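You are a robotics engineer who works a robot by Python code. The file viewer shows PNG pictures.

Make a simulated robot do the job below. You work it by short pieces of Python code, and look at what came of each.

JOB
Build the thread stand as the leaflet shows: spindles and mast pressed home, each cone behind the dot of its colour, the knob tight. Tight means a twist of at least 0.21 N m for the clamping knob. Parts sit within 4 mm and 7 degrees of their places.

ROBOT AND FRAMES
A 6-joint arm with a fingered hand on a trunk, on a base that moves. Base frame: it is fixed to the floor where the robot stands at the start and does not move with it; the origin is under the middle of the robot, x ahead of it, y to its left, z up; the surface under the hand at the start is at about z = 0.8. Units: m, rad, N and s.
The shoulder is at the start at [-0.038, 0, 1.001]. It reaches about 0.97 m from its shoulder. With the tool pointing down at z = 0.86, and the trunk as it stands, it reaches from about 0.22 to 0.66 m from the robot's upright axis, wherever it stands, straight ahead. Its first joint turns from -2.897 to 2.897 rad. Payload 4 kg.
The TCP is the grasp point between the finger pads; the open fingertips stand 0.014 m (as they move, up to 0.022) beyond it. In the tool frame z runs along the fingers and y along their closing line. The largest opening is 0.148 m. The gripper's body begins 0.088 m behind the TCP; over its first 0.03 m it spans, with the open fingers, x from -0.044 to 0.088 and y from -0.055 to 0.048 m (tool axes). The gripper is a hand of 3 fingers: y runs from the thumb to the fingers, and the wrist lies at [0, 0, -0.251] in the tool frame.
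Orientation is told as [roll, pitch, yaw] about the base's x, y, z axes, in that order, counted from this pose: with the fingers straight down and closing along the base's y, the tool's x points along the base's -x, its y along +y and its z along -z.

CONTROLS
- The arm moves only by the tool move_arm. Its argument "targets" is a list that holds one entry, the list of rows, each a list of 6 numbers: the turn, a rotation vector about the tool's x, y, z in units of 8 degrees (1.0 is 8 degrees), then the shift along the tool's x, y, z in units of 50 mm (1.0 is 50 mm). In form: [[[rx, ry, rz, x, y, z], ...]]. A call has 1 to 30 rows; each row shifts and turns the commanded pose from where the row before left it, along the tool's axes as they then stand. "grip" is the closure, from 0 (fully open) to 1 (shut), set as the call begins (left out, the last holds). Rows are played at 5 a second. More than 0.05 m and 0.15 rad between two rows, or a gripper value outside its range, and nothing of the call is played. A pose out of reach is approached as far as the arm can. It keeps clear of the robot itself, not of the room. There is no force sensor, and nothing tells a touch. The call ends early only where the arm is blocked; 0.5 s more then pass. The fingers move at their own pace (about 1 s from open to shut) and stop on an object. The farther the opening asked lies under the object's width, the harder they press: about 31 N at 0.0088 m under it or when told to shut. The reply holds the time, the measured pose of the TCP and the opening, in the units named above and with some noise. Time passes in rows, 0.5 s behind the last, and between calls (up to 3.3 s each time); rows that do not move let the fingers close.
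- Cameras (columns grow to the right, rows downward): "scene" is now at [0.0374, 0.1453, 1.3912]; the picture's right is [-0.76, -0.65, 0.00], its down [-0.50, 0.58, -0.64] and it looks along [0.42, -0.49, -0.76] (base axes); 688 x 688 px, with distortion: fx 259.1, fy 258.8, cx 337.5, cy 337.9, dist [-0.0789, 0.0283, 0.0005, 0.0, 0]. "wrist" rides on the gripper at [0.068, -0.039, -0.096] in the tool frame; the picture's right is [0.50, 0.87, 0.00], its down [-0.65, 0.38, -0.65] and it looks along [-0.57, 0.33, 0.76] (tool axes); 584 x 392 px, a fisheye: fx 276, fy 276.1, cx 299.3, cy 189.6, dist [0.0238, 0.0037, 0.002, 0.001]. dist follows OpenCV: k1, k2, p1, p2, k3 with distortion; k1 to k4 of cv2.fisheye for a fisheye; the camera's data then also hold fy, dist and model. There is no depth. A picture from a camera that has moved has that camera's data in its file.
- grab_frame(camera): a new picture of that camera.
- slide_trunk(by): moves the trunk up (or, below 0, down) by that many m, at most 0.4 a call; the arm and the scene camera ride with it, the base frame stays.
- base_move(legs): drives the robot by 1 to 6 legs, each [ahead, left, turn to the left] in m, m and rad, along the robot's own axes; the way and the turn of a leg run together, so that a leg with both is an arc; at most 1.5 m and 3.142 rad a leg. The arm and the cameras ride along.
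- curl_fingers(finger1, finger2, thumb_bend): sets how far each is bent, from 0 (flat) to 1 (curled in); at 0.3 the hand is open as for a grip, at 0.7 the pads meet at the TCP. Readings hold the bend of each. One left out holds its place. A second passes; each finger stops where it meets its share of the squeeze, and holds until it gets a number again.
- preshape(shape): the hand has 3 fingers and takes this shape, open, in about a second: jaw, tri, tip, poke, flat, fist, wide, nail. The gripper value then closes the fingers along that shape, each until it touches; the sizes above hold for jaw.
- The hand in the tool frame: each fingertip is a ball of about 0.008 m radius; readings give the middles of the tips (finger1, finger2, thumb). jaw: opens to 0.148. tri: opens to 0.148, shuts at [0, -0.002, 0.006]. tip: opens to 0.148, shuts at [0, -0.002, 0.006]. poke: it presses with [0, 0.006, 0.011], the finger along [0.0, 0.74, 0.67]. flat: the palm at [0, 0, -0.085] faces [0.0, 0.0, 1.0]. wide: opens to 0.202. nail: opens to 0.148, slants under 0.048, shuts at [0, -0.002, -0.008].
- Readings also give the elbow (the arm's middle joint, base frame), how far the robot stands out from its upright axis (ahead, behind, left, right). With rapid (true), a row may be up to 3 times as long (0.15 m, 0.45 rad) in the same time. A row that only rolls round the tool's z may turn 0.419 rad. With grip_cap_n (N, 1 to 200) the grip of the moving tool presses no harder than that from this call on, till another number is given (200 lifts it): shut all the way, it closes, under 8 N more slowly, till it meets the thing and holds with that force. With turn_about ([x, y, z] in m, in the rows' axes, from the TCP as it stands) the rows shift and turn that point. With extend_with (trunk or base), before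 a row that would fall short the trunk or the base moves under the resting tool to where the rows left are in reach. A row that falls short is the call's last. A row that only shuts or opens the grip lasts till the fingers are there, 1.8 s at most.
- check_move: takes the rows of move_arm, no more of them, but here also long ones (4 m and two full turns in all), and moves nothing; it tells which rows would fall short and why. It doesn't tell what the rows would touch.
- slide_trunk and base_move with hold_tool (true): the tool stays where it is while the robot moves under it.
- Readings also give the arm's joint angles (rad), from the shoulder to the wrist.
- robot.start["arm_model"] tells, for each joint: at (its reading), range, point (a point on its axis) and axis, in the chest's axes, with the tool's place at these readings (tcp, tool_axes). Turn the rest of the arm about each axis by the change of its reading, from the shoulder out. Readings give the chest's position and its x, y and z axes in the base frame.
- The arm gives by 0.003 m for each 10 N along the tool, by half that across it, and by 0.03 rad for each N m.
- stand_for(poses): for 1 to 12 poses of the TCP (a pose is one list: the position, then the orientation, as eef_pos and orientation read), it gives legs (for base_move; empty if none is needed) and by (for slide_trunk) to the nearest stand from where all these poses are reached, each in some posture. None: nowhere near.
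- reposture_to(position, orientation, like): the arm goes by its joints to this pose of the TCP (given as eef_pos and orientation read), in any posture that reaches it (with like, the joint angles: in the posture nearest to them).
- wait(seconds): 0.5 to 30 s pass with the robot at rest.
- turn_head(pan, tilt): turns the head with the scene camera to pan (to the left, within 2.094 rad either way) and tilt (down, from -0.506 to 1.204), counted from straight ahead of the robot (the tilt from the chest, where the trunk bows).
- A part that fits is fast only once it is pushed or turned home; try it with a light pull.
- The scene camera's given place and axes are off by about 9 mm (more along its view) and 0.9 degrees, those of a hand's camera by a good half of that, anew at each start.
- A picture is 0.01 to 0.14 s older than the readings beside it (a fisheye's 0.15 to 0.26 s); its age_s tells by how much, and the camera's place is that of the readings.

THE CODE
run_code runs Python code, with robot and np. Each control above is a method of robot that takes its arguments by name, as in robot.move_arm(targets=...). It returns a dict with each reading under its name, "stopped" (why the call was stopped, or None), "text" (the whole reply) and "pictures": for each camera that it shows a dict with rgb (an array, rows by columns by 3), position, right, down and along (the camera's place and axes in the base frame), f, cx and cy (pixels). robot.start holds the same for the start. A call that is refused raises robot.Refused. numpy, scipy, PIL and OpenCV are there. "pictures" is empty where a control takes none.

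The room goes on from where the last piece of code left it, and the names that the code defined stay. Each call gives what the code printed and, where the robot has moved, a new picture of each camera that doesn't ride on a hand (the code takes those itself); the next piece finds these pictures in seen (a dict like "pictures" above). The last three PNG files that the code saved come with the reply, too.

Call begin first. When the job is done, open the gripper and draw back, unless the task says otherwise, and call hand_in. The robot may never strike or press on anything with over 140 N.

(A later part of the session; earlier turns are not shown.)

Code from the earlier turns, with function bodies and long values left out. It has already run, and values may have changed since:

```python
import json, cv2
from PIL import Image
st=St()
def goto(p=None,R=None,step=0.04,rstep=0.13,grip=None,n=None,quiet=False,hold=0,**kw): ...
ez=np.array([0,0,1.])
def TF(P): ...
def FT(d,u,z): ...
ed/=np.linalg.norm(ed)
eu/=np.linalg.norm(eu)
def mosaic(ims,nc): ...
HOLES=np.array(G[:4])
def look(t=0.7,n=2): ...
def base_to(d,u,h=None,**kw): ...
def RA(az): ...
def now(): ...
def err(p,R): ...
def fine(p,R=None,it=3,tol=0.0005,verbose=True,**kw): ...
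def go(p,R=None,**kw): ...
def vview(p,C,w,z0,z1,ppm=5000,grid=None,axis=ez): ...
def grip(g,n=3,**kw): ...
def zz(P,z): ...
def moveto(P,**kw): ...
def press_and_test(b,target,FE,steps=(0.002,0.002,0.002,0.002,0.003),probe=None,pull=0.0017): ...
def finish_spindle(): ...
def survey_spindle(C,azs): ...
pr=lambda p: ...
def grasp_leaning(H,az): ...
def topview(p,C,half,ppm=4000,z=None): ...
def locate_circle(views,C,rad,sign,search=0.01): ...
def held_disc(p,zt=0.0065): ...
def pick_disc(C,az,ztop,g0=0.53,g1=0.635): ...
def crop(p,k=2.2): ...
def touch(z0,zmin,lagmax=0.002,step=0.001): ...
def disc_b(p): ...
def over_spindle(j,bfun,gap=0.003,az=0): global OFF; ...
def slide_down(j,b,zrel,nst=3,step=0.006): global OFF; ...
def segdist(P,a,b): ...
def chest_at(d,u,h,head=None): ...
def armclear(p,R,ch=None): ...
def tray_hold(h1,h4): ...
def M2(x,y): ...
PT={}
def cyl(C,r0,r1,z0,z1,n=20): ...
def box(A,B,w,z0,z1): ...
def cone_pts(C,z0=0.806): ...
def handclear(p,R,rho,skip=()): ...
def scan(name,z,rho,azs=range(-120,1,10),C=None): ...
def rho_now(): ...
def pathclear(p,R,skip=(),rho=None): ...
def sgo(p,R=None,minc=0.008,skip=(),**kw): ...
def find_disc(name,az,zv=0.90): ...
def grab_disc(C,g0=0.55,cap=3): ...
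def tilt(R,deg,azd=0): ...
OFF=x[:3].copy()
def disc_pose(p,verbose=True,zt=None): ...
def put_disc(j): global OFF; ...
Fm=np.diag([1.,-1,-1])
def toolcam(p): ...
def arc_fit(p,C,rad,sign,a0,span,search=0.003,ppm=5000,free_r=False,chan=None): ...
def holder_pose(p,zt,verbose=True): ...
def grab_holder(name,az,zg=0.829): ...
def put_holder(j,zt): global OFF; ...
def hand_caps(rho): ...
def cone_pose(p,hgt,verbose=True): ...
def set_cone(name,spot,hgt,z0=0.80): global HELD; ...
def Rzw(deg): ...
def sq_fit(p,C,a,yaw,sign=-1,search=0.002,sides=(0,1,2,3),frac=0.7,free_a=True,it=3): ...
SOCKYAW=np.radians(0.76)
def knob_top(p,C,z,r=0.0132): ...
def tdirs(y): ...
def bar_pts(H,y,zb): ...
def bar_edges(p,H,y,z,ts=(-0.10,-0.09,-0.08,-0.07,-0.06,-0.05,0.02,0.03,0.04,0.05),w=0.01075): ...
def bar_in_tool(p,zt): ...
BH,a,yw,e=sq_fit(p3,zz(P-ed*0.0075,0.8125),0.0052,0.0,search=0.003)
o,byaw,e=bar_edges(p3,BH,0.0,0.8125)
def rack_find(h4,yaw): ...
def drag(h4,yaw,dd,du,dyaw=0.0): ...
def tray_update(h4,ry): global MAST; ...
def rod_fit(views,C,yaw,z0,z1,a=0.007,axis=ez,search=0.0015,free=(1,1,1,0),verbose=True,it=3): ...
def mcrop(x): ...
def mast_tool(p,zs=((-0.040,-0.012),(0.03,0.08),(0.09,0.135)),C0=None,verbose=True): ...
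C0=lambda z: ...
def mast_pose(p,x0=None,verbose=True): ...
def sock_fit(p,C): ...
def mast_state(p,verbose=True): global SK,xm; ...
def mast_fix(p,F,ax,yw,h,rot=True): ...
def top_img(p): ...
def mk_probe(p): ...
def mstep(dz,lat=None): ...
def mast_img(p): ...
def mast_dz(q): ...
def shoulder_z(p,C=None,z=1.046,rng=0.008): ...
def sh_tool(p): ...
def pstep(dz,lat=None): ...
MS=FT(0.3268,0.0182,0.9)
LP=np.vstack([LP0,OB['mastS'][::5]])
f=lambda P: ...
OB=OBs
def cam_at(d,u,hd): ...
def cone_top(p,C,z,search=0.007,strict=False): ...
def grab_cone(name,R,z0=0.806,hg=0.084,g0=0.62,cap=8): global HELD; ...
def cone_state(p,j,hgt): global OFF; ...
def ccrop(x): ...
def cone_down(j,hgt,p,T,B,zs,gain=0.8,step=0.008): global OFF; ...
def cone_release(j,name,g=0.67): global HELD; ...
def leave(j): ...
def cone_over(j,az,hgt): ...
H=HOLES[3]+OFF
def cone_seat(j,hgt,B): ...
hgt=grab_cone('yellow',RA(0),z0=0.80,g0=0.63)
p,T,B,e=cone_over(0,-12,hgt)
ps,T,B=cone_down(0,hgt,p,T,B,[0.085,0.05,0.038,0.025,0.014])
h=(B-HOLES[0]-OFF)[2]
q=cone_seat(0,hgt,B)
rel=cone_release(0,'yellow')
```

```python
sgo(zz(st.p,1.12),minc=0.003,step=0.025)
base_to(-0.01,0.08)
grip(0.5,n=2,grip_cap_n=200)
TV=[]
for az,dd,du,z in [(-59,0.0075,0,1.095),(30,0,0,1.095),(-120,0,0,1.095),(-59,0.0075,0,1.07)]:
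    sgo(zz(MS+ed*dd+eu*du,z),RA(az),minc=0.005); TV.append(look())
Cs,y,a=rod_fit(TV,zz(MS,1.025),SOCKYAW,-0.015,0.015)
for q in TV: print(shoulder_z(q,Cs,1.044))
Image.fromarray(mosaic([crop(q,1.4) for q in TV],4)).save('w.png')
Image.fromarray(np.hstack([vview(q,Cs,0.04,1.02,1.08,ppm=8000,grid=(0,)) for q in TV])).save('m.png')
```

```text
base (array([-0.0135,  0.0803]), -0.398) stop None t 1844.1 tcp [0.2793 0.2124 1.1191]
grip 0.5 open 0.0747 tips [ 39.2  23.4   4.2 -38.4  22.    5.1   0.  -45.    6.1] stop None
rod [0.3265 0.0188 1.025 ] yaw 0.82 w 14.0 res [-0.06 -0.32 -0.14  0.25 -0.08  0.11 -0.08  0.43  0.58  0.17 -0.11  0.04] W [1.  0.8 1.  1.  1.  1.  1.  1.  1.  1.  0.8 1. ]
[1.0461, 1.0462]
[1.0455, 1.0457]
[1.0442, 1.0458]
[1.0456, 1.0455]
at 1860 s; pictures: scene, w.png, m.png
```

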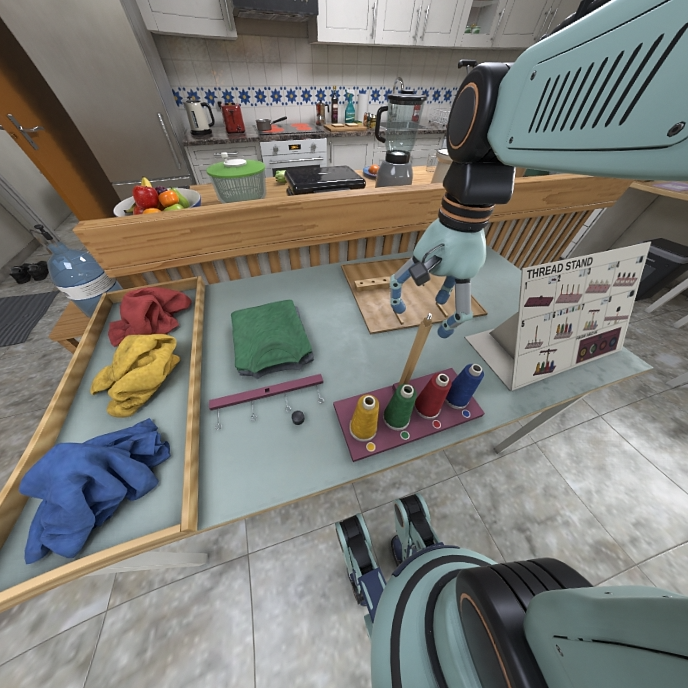

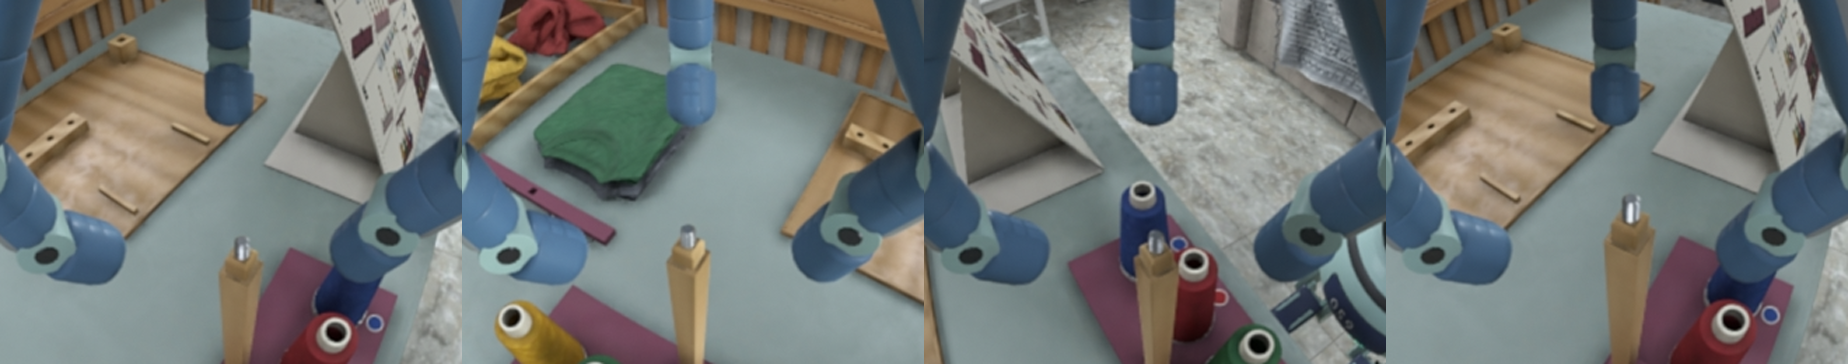

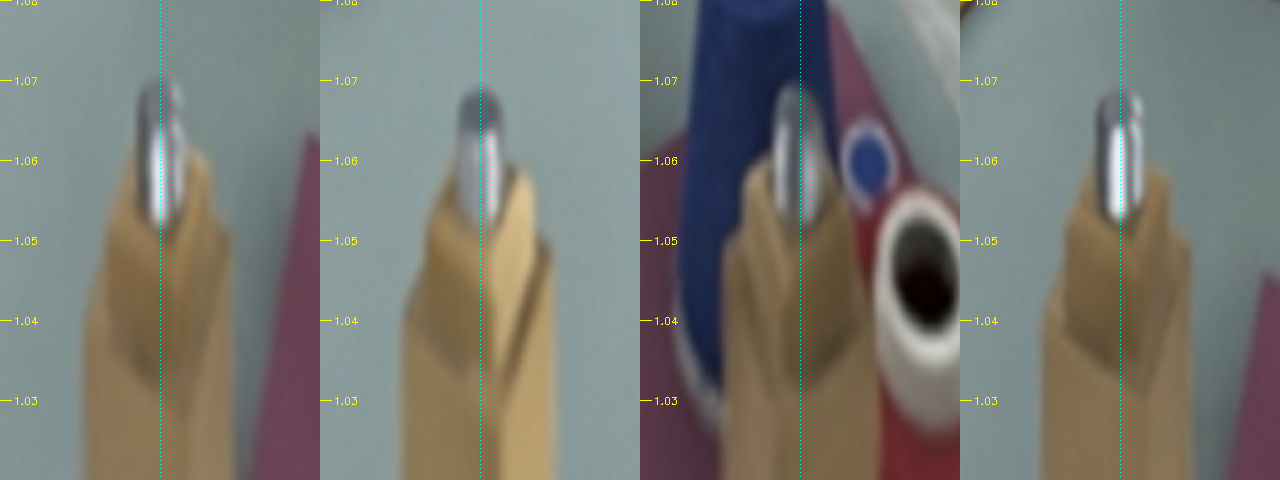

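```python
MC=zz(Cs,0)
sgo(zz(st.p,1.11),minc=0.004)
sgo(FT(0.40,0.25,1.10),RA(-60))
grip(0.67,n=2)
sgo(zz(BH+ed*0.005,0.875),RA(-60)); p2=look()
BH,a,yw,e=sq_fit(p2,BH,0.0052,byaw,search=0.003); print(TF(BH),a*2,np.degrees(yw),e); assert abs(2*a-0.0104)<0.0005 and e<0.0001
o,byaw,e=bar_edges(p2,BH,byaw,0.8125); print(o,np.degrees(byaw),e)
OB['bar']=bar_pts(BH,byaw,0.80); a_,b_=tdirs(byaw)
Rb=RA(-60+np.degrees(byaw)); P=zz(BH+a_*0.0056,0.8143)
print(handclear(P,Rb,0.031,('bar',)),handclear(P,Rb,0.031,[k for k in OB if k!='bar']))
sgo(zz(P,0.845),Rb); moveto(zz(P,0.829),step=0.012); fine(zz(P,0.829),it=1); moveto(P,step=0.005); fine(P,it=1); p0=look(); print(TF(p0['fp']-P),p0['tp'])
grip(0.79,n=4,grip_cap_n=200); grip(0.825,n=4); p1=look(0.5,1); zg=p1['fp'][2]
go(st.p+ez*0.015,step=0.004,quiet=True); p2=look(); print(st.r['opening'],st.r['fingertips'],zg,bar_in_tool(p2,zg-0.8125))
p3=look(2.5,1); print(bar_in_tool(p3,zg-0.8125))
Image.fromarray(mosaic([x['rgb'][::-1,::-1] for x in (p0,p1,p3)],3)).save('g.png')
```

```text
grip 0.67 open 0.0487 tips [ 27.2  15.2   5.  -27.2  15.1   4.4   0.2 -31.7   5.8] stop None
[0.4228 0.3205 0.8125] 0.010480293349544012 -0.3396842426990692 3.977071118950704e-05
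0.00011580514272415837 -0.2957473235730881 2.70649433986366e-05
(0.0487, 'knob') (0.0014, 'bar')
fine it 0 err [ 1.22 -0.1  -0.31] [ 0.0021 -0.0043  0.0029]
fine it 0 err [-0.    0.29  0.8 ] [ 0.0018 -0.0002  0.0039]
[0.0009 0.     0.0008] [0.5188 0.1293 0.8142]
grip 0.79 open 0.0297 tips [  6.9  10.8   0.8  -7.1   9.3   1.7  -0.1 -22.7   4.5] stop None
grip 0.825 open 0.0295 tips [  9.3   9.6   1.8  -7.1   9.3   1.7  -0.1 -22.7   4.5] stop None
0.029 [[0.0112, 0.0077, 0.0033], [-0.0062, 0.0088, 0.0014], [-0.0002, -0.0246, 0.0051]] 0.8149906705695015 (array([ 0.0008, -0.0078,  0.0025]), np.float64(0.010750826049402225), np.float64(3.04393637888567), 6.16471112887664e-05)
(array([-0.0001, -0.0078,  0.0025]), np.float64(0.010815697242289247), np.float64(1.493939702631758), 5.9366119064364624e-05)
at 1878 s; pictures: scene, g.png
```

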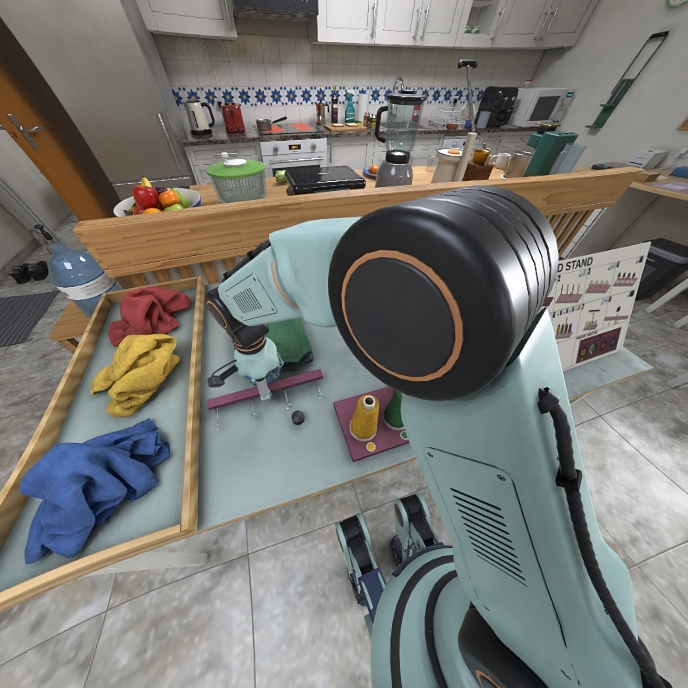

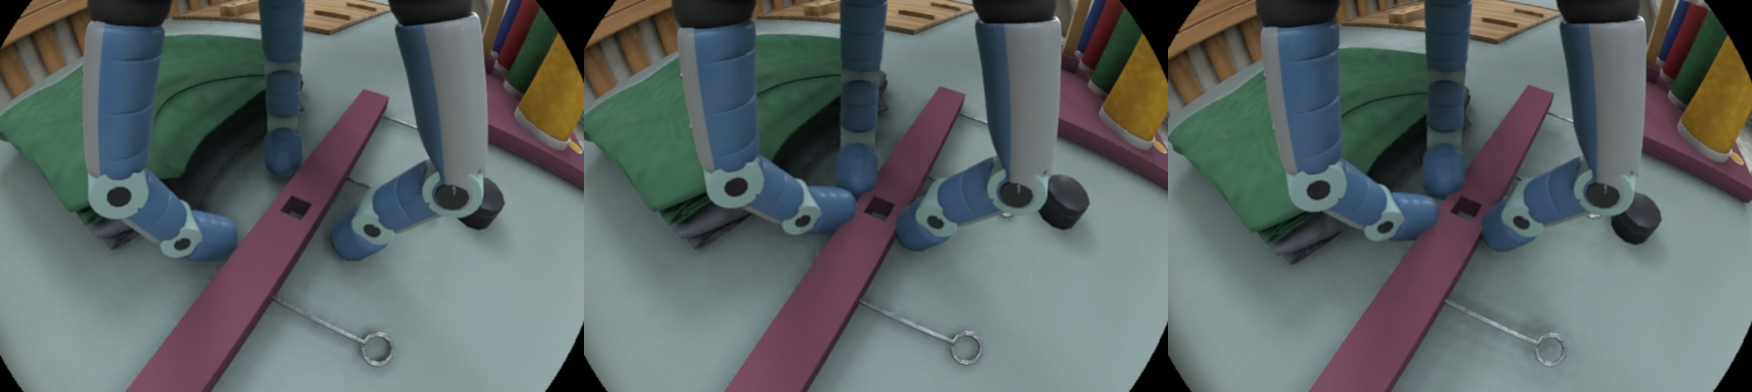

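```python
moveto(zz(now()[0],0.8152),step=0.004); grip(0.67,n=4)
go(st.p+ez*0.035,step=0.012,quiet=True); p2=look()
BH,a,yw,e=sq_fit(p2,BH,0.0052,byaw,search=0.003); print(TF(BH),a*2,np.degrees(yw),e); assert abs(2*a-0.0104)<0.0005 and e<0.0001
o,byaw,e=bar_edges(p2,BH,yw,0.8125); print(o,np.degrees(byaw),e); a_,b_=tdirs(byaw)
Rb=RA(-60+np.degrees(byaw)); P=zz(BH+a_*0.0060,0.8140)
go(zz(P,0.83),Rb,quiet=True); fine(zz(P,0.83),it=1); moveto(P,step=0.005); fine(P,it=1); p0=look(); print(TF(p0['fp']-P),p0['tp'],bar_in_tool(p0,p0['fp'][2]-0.8125))
grip(0.83,n=7,grip_cap_n=4); p1=look(0.5,1); zg=p1['fp'][2]; print(bar_in_tool(p1,zg-0.8125))
go(st.p+ez*0.015,step=0.004,quiet=True); p2=look(); print(st.r['opening'],st.r['fingertips'],zg,bar_in_tool(p2,zg-0.8125))
p3=look(2.5,1); print(bar_in_tool(p3,zg-0.8125),st.r['fingertips'])
Image.fromarray(mosaic([x['rgb'][::-1,::-1] for x in (p0,p1,p3)],3)).save('g.png')
```

```text
grip 0.67 open 0.0498 tips [ 26.6  16.3   5.6 -26.5  16.7   5.4   0.1 -31.7   5.5] stop None
[0.4208 0.3208 0.8125] 0.010562095343942342 1.7077390477579675 3.5017773417928965e-05
9.867717602935447e-05 1.9552001366698184 2.1179599760739196e-05
fine it 0 err [0.05 0.56 1.52] [ 0.0012 -0.0032 -0.0022]
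fine it 0 err [0.01 0.1  0.89] [ 0.003  -0.0024 -0.0014]
[0.0005 0.0004 0.0014] [0.5182 0.1316 0.8163] (array([-0.001 , -0.0064,  0.0029]), np.float64(0.010511806546529884), np.float64(0.17590312033987499), 5.2842227143166784e-05)
grip 0.83 open 0.0307 tips [ 17.4  11.1   5.1 -17.1  11.4   5.1   0.  -23.    4.6] stop None
(array([-0.0006, -0.0069,  0.0017]), np.float64(0.010483557867252927), np.float64(0.03292179514650246), 5.443027356100498e-05)
0.0303 [[0.0176, 0.0097, 0.0046], [-0.0168, 0.0102, 0.0047], [-0.0004, -0.024, 0.0059]] 0.8142314090324229 (array([-0.0002, -0.008 ,  0.0017]), np.float64(0.010524475624641101), np.float64(-0.7869646662693679), 5.684014060346739e-05)
(array([-0.0001, -0.0079,  0.0017]), np.float64(0.010521587576329346), np.float64(-0.7787946799579203), 6.125120532865873e-05) [[0.0176, 0.0097, 0.0046], [-0.0168, 0.0102, 0.0047], [-0.0004, -0.024, 0.0059]]
at 1893 s; pictures: scene, g.png
```

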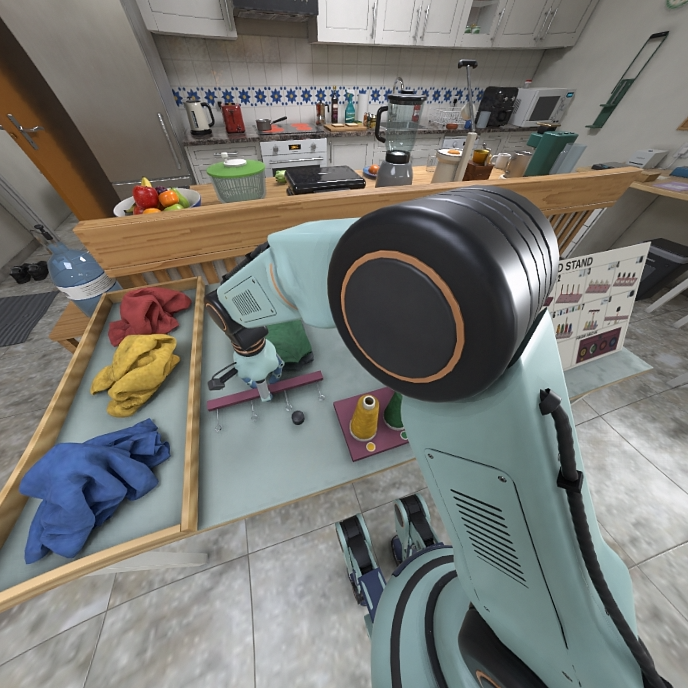

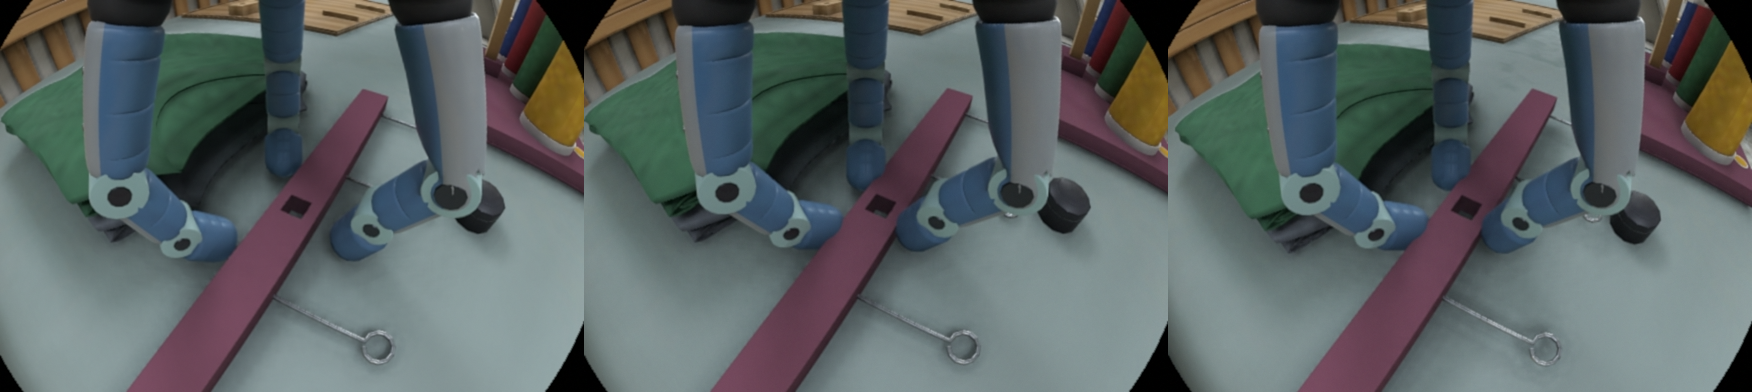

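```python
OB.pop('bar',None); ZB=zg-0.8125
HELD=[(np.array([-0.135,-0.0079,0.008]),np.array([0.135,-0.0079,0.008]),0.008)]+[(np.array([t,-0.02,0.0085]),np.array([t,-0.066,0.0085]),0.007) for t in (-0.117,-0.039,0.039,0.117)]
sgo(zz(st.p,1.105),step=0.02,minc=0.004)
Rb=RA(-60+0.8+0.78); tb=np.array([-0.0001,-0.0079,ZB])
sgo(zz(MC,1.105-ZB)-Rb@tb,Rb,step=0.02)
def bar_state(p,fit=True):
    global tb,MCl
    t,a,dy,e=bar_in_tool(p,ZB)
    if e<0.00012 and abs(a-0.0105)<0.0005: tb=t
    H=p['fp']+p['fR']@tb; yw=np.degrees(np.arctan2(*(TF(p['fR'][:,1])[[1,0]])))+dy
    print('hole in tool',np.round(t*1000,2),round(a*1000,2),round(dy,2),round(e*1000,2),'| hole-mast',np.round(TF(H-zz(MC,1.056))*1000,1),'yaw',round(yw,2),'lag',np.round(TF(p['fp']-st.p)*1000,1),round((p['tp'][2]-st.p[2])*1000,1))
    return H,yw
p=look(); H,yw=bar_state(p)
go(st.p+(zz(MC,1.085)-H),Rzw(0.8-yw)@st.R,quiet=True,step=0.008); p1=look(); H,yw=bar_state(p1)
rod_fit([p1],zz(MC,1.0),SOCKYAW,-0.02,0.02)
Image.fromarray(mosaic([x['rgb'][::-1,::-1] for x in (p,p1)],2)).save('g.png')
```

```text
hole in tool [-0.17 -7.85  1.72] 10.49 -0.42 0.13 | hole-mast [-0.5  0.7 47.9] yaw 1.44 lag [-0.5  0.8  0.7] 0.8
hole in tool [-0.14 -7.81  1.73] 10.45 -1.1 0.07 | hole-mast [ 0.1 -0.8 30.2] yaw -0.29 lag [-0.5 -0.1  1.9] 1.2
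rod [0.326  0.0193 1.    ] yaw 0.78 w 14.0 res [0. 0. 0.] W [1. 1. 1.]
at 1902 s; pictures: scene, g.png
```

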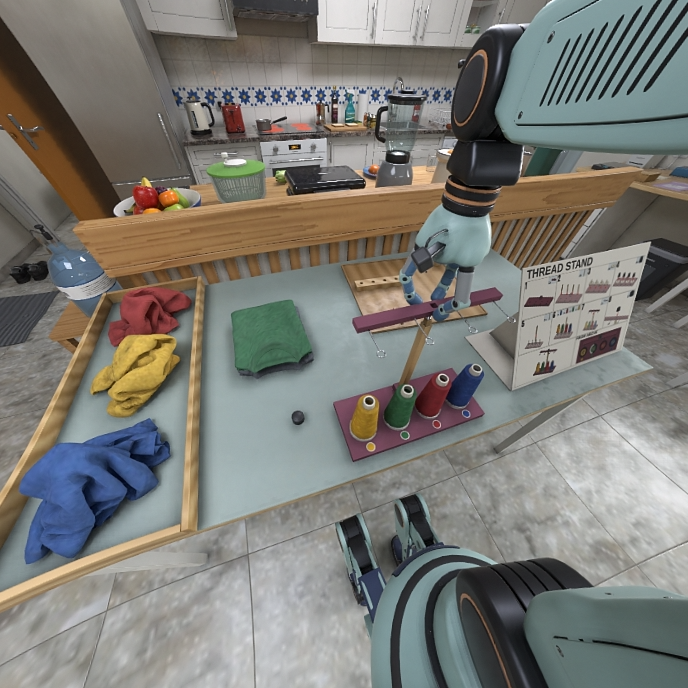

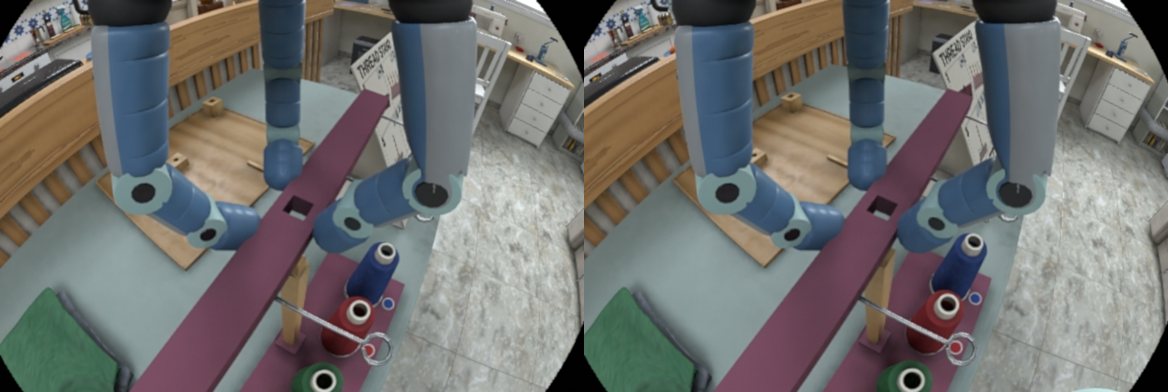

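```python
def bcrop(x): return cv2.resize(x['rgb'][::-1,::-1][140:290,220:380],None,fx=2.6,fy=2.6,interpolation=cv2.INTER_CUBIC)
ps=[]
go(st.p+(zz(MC,1.081)-H),Rzw(0.7)@st.R,quiet=True,step=0.003); p=look(0.5,2); H,yw=bar_state(p); ps.append(p)
for z in (1.076,1.072,1.069,1.066,1.063):
    e=zz(MC,z)-H; e[:2]*=0.6
    go(st.p+e,quiet=True,step=0.002); p=look(0.5,1); H,yw=bar_state(p); ps.append(p); print(st.r['fingertips'])
    if (p['fp']-st.p)[2]>0.003 or np.linalg.norm(bar_in_tool(p,ZB)[0][:2]-np.array([-0.0001,-0.0079]))>0.0015: break
Image.fromarray(mosaic([bcrop(x) for x in ps],3)).save('m.png')
```

```text
hole in tool [-0.19 -7.8   1.73] 10.38 -1.26 0.12 | hole-mast [ 0.1 -0.5 24.6] yaw 0.65 lag [-0.4 -0.4  1.5] 2.0
hole in tool [-0.23 -7.9   1.73] 10.56 0.53 0.1 | hole-mast [ 0.4 -0.9 19.7] yaw 2.41 lag [ 0.1 -1.1  1.1] 1.1
[[0.0176, 0.0097, 0.0046], [-0.0168, 0.0102, 0.0047], [-0.0004, -0.024, 0.0059]]
hole in tool [-0.13 -7.8   1.73] 10.43 -2.05 0.06 | hole-mast [ 0.6  0.5 16.5] yaw -0.2 lag [ 0.4 -0.3  1.6] 1.6
[[0.0176, 0.0097, 0.0046], [-0.0168, 0.0102, 0.0047], [-0.0004, -0.024, 0.0059]]
hole in tool [-0.11 -7.83  1.73] 10.44 -1.39 0.12 | hole-mast [-1.2  0.  13.2] yaw 0.55 lag [-1.  -0.5  1.8] 1.2
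[[0.0176, 0.0097, 0.0046], [-0.0168, 0.0102, 0.0047], [-0.0004, -0.024, 0.0059]]
hole in tool [-0.07 -7.9   1.73] 10.38 -0.97 0.09 | hole-mast [-0.2 -0.2 10.3] yaw 0.95 lag [-0.7 -0.7  2.1] 2.4
[[0.0176, 0.0097, 0.0046], [-0.0168, 0.0102, 0.0047], [-0.0004, -0.024, 0.0059]]
hole in tool [-0.   -8.    1.72] 10.69 -0.55 0.14 | hole-mast [0.3 0.1 6.8] yaw 1.32 lag [-0.3 -0.5  2. ] 2.6
[[0.0176, 0.0097, 0.0046], [-0.0168, 0.0102, 0.0047], [-0.0004, -0.024, 0.0059]]
at 1909 s; pictures: scene, m.png
```

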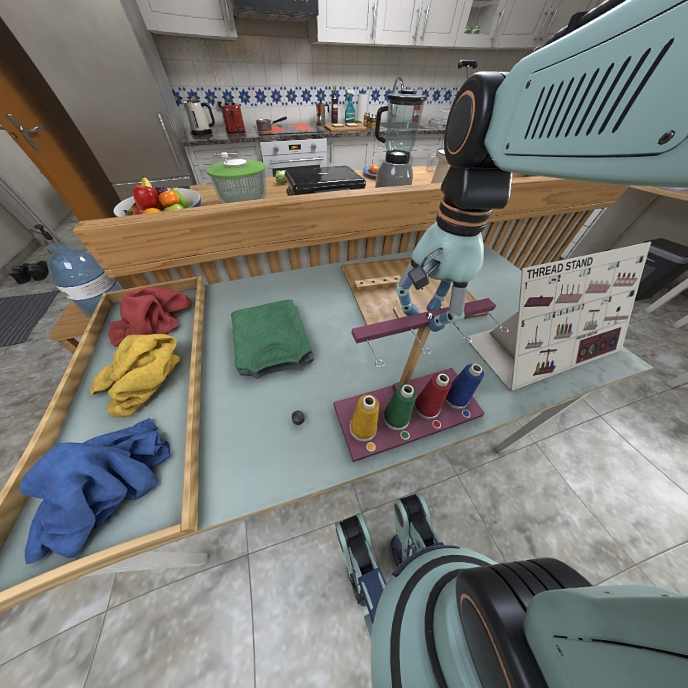

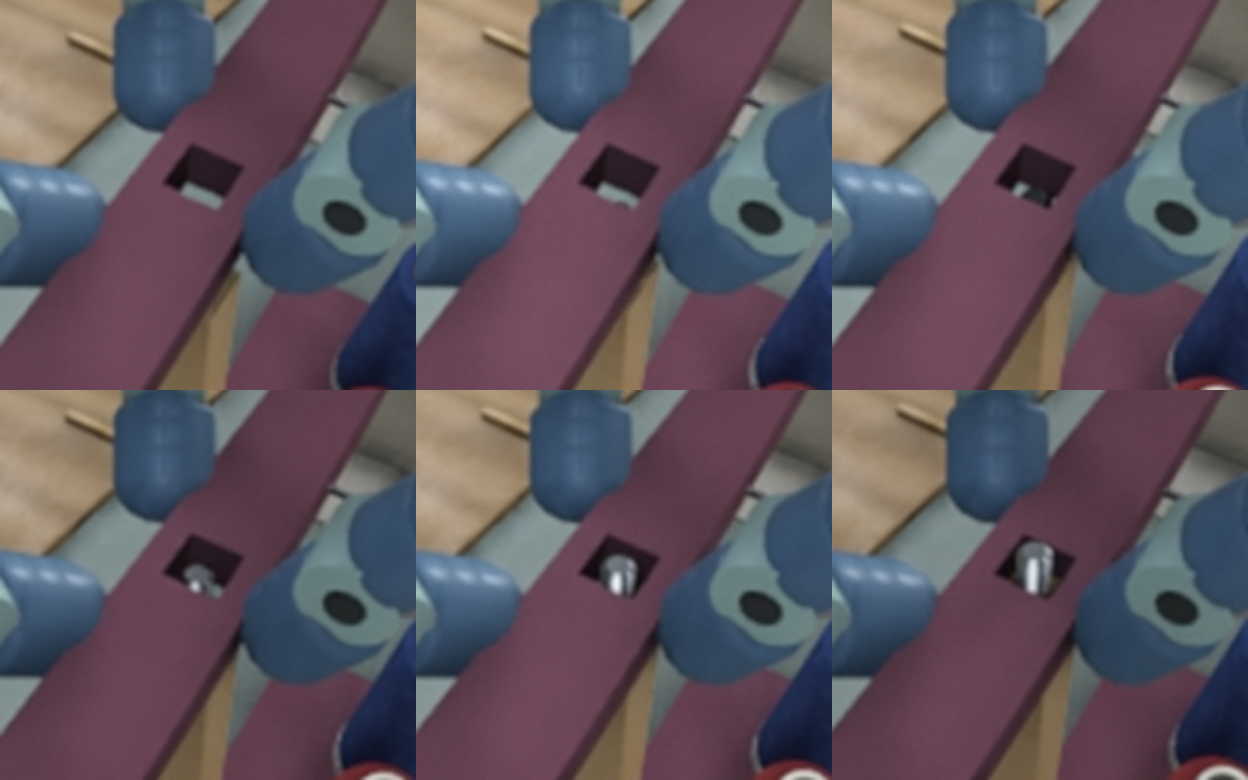

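```python
ps=[]
for i in range(6):
    goto(st.p-ez*(0.002 if i<3 else 0.0012),quiet=True,step=0.002); p=look(0.5,1); H,yw=bar_state(p); ps.append(p)
    if (p['fp']-st.p)[2]>0.0036 or H[2]<1.0545: break
print(st.r['fingertips'])
Image.fromarray(mosaic([bcrop(x) for x in ps],3)).save('m.png')
```

```text
hole in tool [ 0.   -7.97  1.73] 10.67 -0.08 0.19 | hole-mast [-0.4  0.2  4.3] yaw 1.8 lag [-1.  -0.5  1.5] 2.5
hole in tool [ 0.12 -8.04  1.73] 10.64 -0.16 0.13 | hole-mast [-0.2  0.4  3. ] yaw 1.76 lag [-0.8 -0.2  2.1] 1.2
hole in tool [ 0.67 -7.26  1.73] 9.39 2.85 0.25 | hole-mast [0.3 0.3 1.9] yaw 4.65 lag [-0.3 -0.4  3. ] 4.0
hole in tool [-0.56 -7.61  1.73] 10.81 1.49 0.1 | hole-mast [ 0.2 -0.2  1.6] yaw 3.28 lag [-0.7 -0.4  3.9] 3.7
[[0.0176, 0.0097, 0.0046], [-0.0168, 0.0102, 0.0047], [-0.0004, -0.024, 0.0059]]
at 1913 s; pictures: scene, m.png
```

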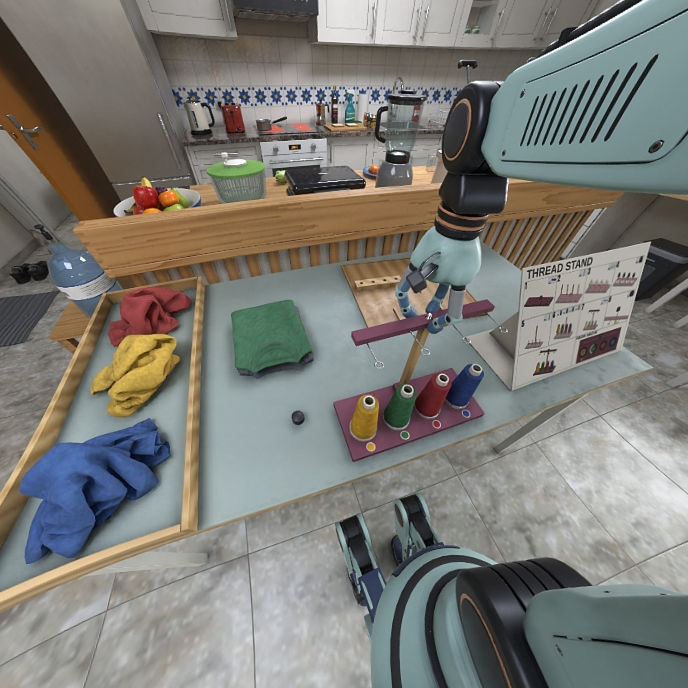

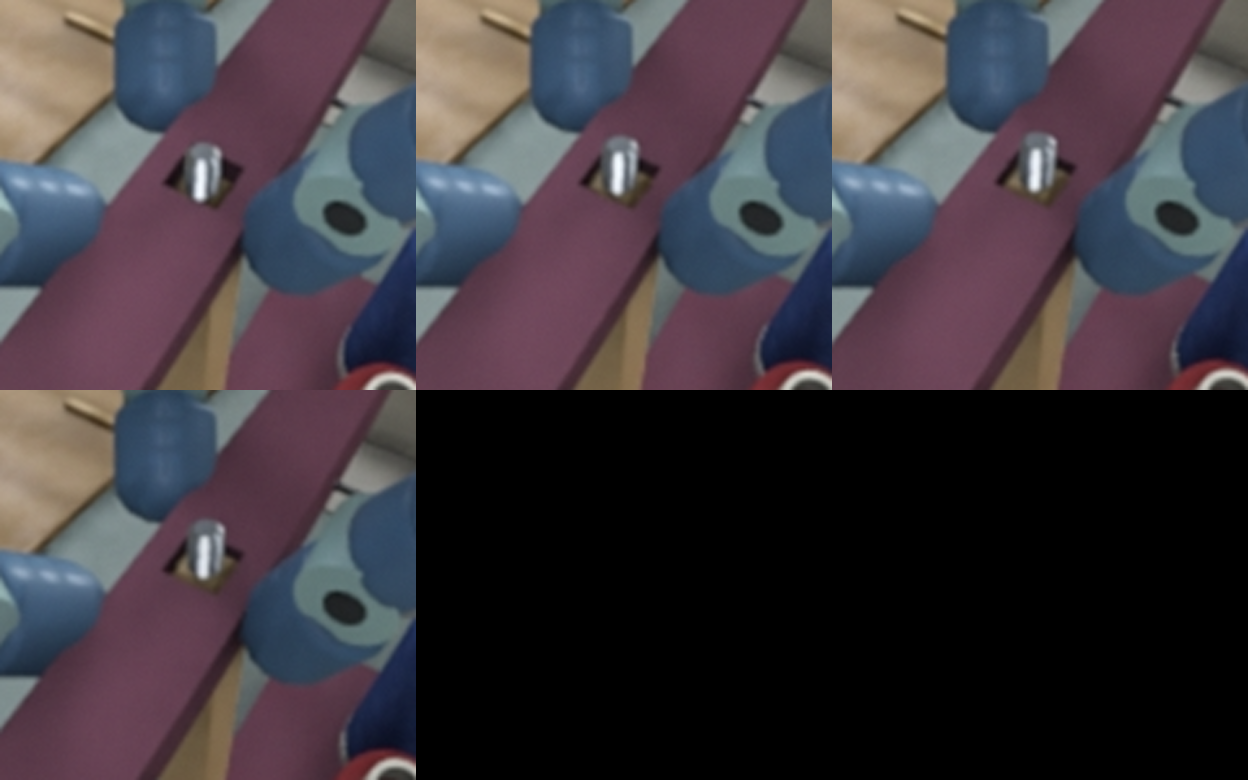

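```python
goto(st.p+ez*0.001,quiet=True)
grip(0.66,n=4); HELD=[]; p0=look()
go(st.p+ez*0.03,step=0.01,quiet=True); grip(0.5,n=2,grip_cap_n=200)
OB['barS']=bar_pts(MC,SOCKYAW,1.044)
BV=[p0]
for az,dd,du,z in [(-59,0.0,0,1.09),(0,-0.02,0,1.09),(60,0,0,1.09)]:
    sgo(zz(MC+ed*dd+eu*du,z),RA(az),minc=0.004); BV.append(look())
ob=[]
for q in BV:
    o,yb,e=bar_edges(q,MC,SOCKYAW,1.0565,ts=(-0.07,-0.06,-0.05,-0.04,-0.03,-0.02,0.02,0.03,0.04,0.05,0.06,0.07)); print(round(o*1000,2),round(np.degrees(yb),2),round(e*1000,2))
Image.fromarray(mosaic([q['rgb'][::-1,::-1] for q in BV],2)).save('w.png')
Image.fromarray(mosaic([topview(q,zz(MC,1.0565),0.02,ppm=10000) for q in BV],4)).save('m.png')
```

```text
grip 0.66 open 0.0503 tips [ 29.1  15.7   5.8 -27.9  15.5   6.9   0.1 -33.9   6.4] stop None
grip 0.5 open 0.0735 tips [ 38.7  22.1   6.6 -39.1  21.3   6.1  -0.1 -45.1   5.9] stop None
0.84 1.66 0.02
1.11 1.61 0.01
1.06 1.68 0.04
1.24 1.72 0.02
at 1924 s; pictures: scene, w.png, m.png
```

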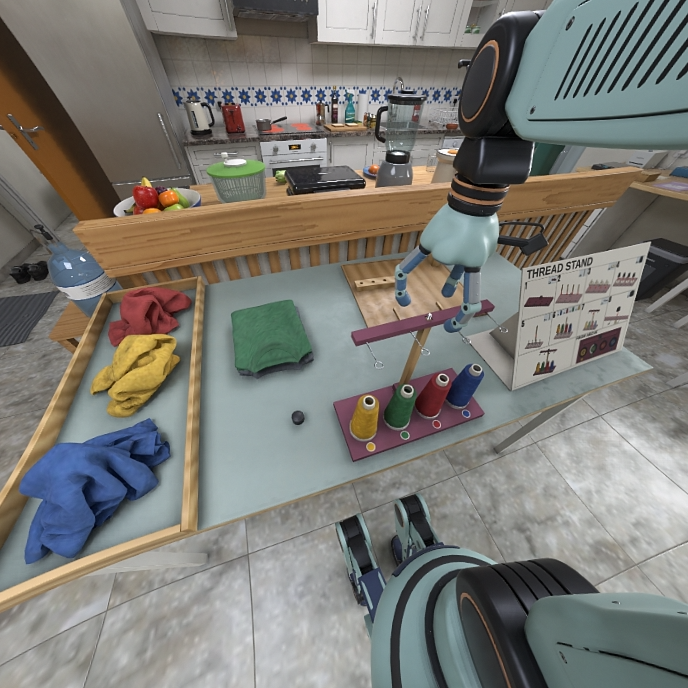

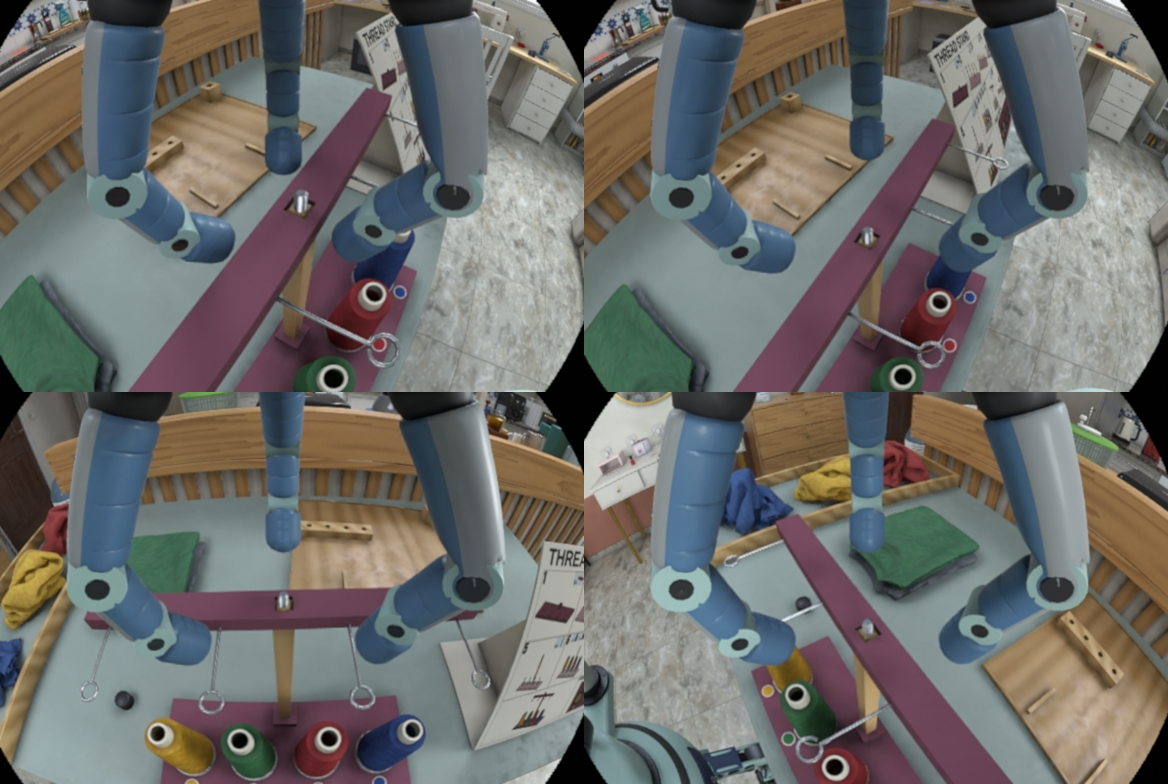

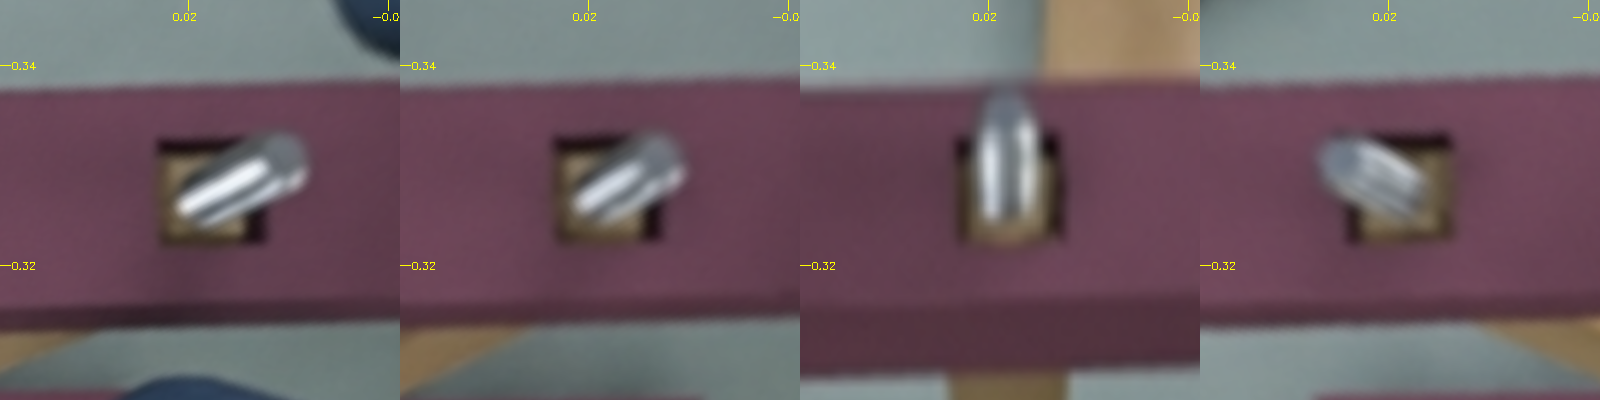

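```python
STUD=FT(0.3266,0.0186,1.0665)
sgo(zz(st.p,1.11),minc=0.004)
sgo(FT(0.335,0.27,1.11),RA(0))
grip(0.72,n=2)
print(armclear(zz(PT['knob'],0.82),RA(0)),handclear(zz(PT['knob'],0.818),RA(0),0.028,('knob',)))
LP=np.vstack([LP,OB['barS'][::7]]); print(armclear(zz(PT['knob'],0.82),RA(0)))
sgo(zz(PT['knob'],0.86),RA(0)); fine(zz(PT['knob'],0.86),it=1)
p=look(); C,r,e=knob_top(p,PT['knob'],0.817); print(TF(C),e); assert e<0.0004 and np.linalg.norm(C-PT['knob'])<0.004
P=zz(C,0.8172); moveto(zz(C,0.832),step=0.01); moveto(P,step=0.006); fine(P,it=2,tol=0.0006)
p0=look(); C,r,e=knob_top(p0,C,0.817); print('in tool',np.round(p0['fR'].T@(C-p0['fp'])*1000,2),e)
Image.fromarray(mosaic([bcrop(x) for x in (p,p0)],2)).save('g.png')
```

```text
grip 0.72 open 0.0402 tips [ 24.4  13.9   5.9 -24.   14.4   4.8  -0.5 -28.2   6.4] stop None
('L 0.437 e 0.0000 clear 0.082', array([-0.48,  0.18,  0.  ,  2.06, -0.15,  0.72, -0.47])) (0.0396, 'plate')
('L 0.437 e 0.0000 clear 0.046', array([-0.48,  0.18,  0.  ,  2.06, -0.15,  0.72, -0.47]))
fine it 0 err [ 1.06  0.17 -0.03] [0.0032 0.0016 0.002 ]
[0.3352 0.2638 0.817 ] 0.00014581436744076523
fine it 1 err [-0.63  0.93  0.73] [0.0018 0.0014 0.0015]
in tool [-0.51 -0.49  0.92] 0.00018708627122824905
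at 1935 s; pictures: scene, g.png
```

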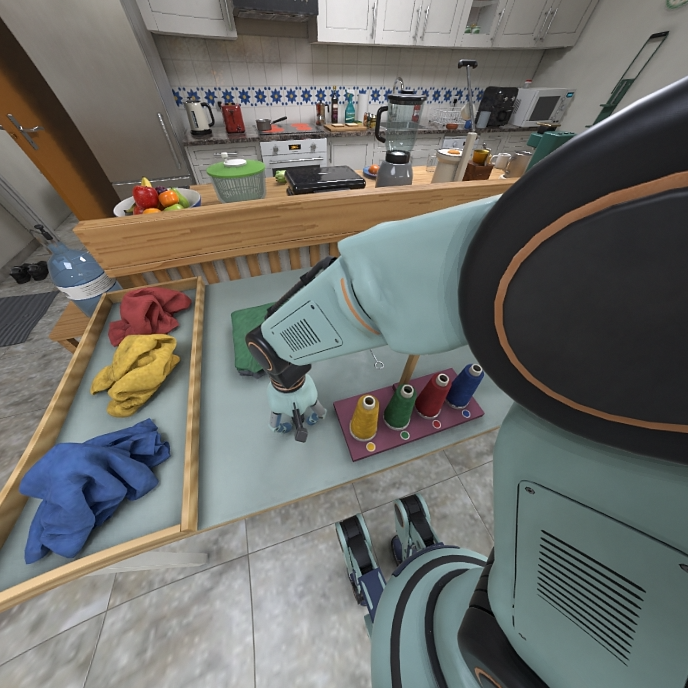

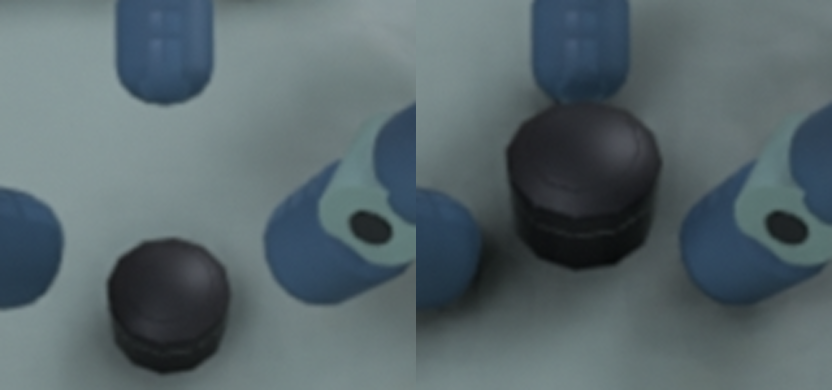

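```python
def knob_pose(p,zk,verbose=True):
    q=toolcam(p); a0=np.arctan2(q['position'][1],q['position'][0])
    T,_,e1=arc_fit(q,np.array([0,0,-zk]),0.0132,0,a0+np.pi,np.radians(95),search=0.003)
    B,_,e2=arc_fit(q,np.array([0,0,-zk-0.017]),0.0132,0,a0,np.radians(35),search=0.003)
    T=Fm@T;B=Fm@B
    if verbose: print('knob top',np.round(T*1000,2),round(e1*1000,2),'bottom',np.round(B*1000,2),round(e2*1000,2))
    return T,B
ZK=p0['fp'][2]-0.817; knob_pose(p0,ZK)
grip(1.0,n=6,grip_cap_n=6); p1=look(); knob_pose(p1,ZK); print(p1['fp'][2],p1['tp'][2])
go(st.p+ez*0.02,step=0.005,quiet=True); p2=look(); Tk,Bk=knob_pose(p2,ZK); print(st.r['opening'],st.r['fingertips'])
Image.fromarray(mosaic([bcrop(x) for x in (p0,p1,p2)],3)).save('g.png')
```

```text
knob top [-0.5  -0.5   0.93] 0.15 bottom [-0.82 -0.2  17.93] 0.08
grip 1.0 open 0.0247 tips [ 16.9  10.1   4.7 -18.8  11.2   4.2   0.4 -17.5   6.4] stop None
knob top [-0.92  1.35  0.93] 0.16 bottom [-1.26  1.4  17.93] 0.1
0.8179264315000769 0.8176
knob top [-0.9   1.38  0.93] 0.19 bottom [-1.21  1.66 17.93] 0.1
0.0233 [[0.0169, 0.0101, 0.0047], [-0.0196, 0.011, 0.0062], [0.0004, -0.0175, 0.0064]]
at 1940 s; pictures: scene, g.png
```

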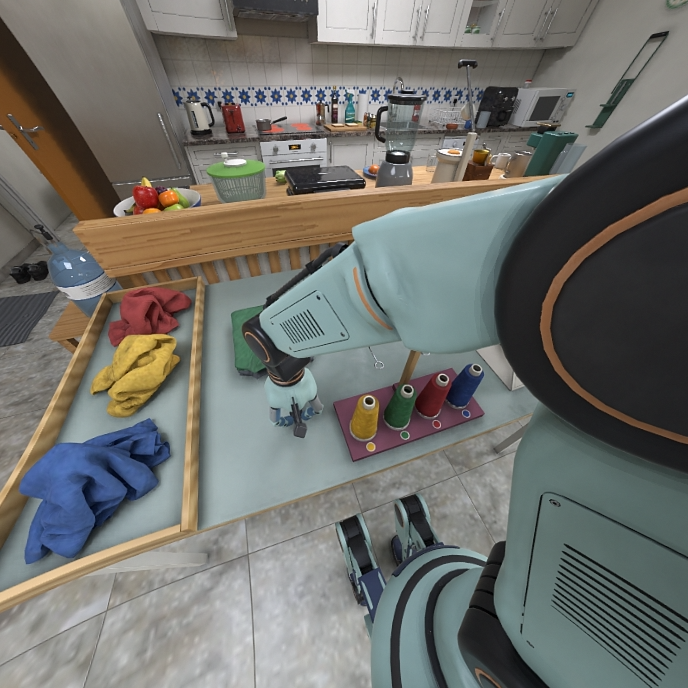

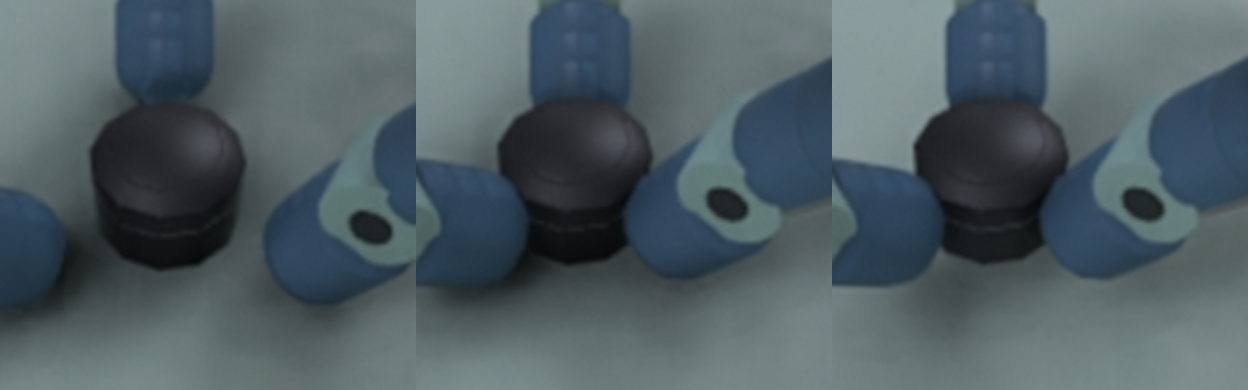

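```python
OB.pop('knob',None); kb=np.array([-0.0011,0.0015,ZK+0.017])
sgo(zz(st.p,1.115),step=0.03)
Rk=RA(80); sgo(FT(0.33,0.15,1.115),RA(40)); sgo(zz(STUD,1.095)-Rk@kb,Rk)
fine(zz(STUD,1.095)-Rk@kb,it=1)
p=look(); Tk,Bk=knob_pose(p,ZK); print(st.r['joint angles'])
Image.fromarray(np.hstack([cv2.resize(topview(p,STUD,0.02,ppm=10000),(390,390)),cv2.resize(topview(p,zz(STUD,1.057),0.02,ppm=10000),(390,390)),bcrop(p)])).save('m.png')
Image.fromarray(p['rgb'][::-1,::-1]).save('w.png')
```

```text
fine it 0 err [ 0.65 -0.19  0.06] [-0.0014 -0.0043  0.0021]
knob top [-1.33  2.12  0.93] 0.23 bottom [-1.45  1.76 17.93] 0.14
[0.22, -0.222, 0.0, 1.644, 0.045, 1.511, -2.663]
at 1947 s; pictures: scene, m.png, w.png
```

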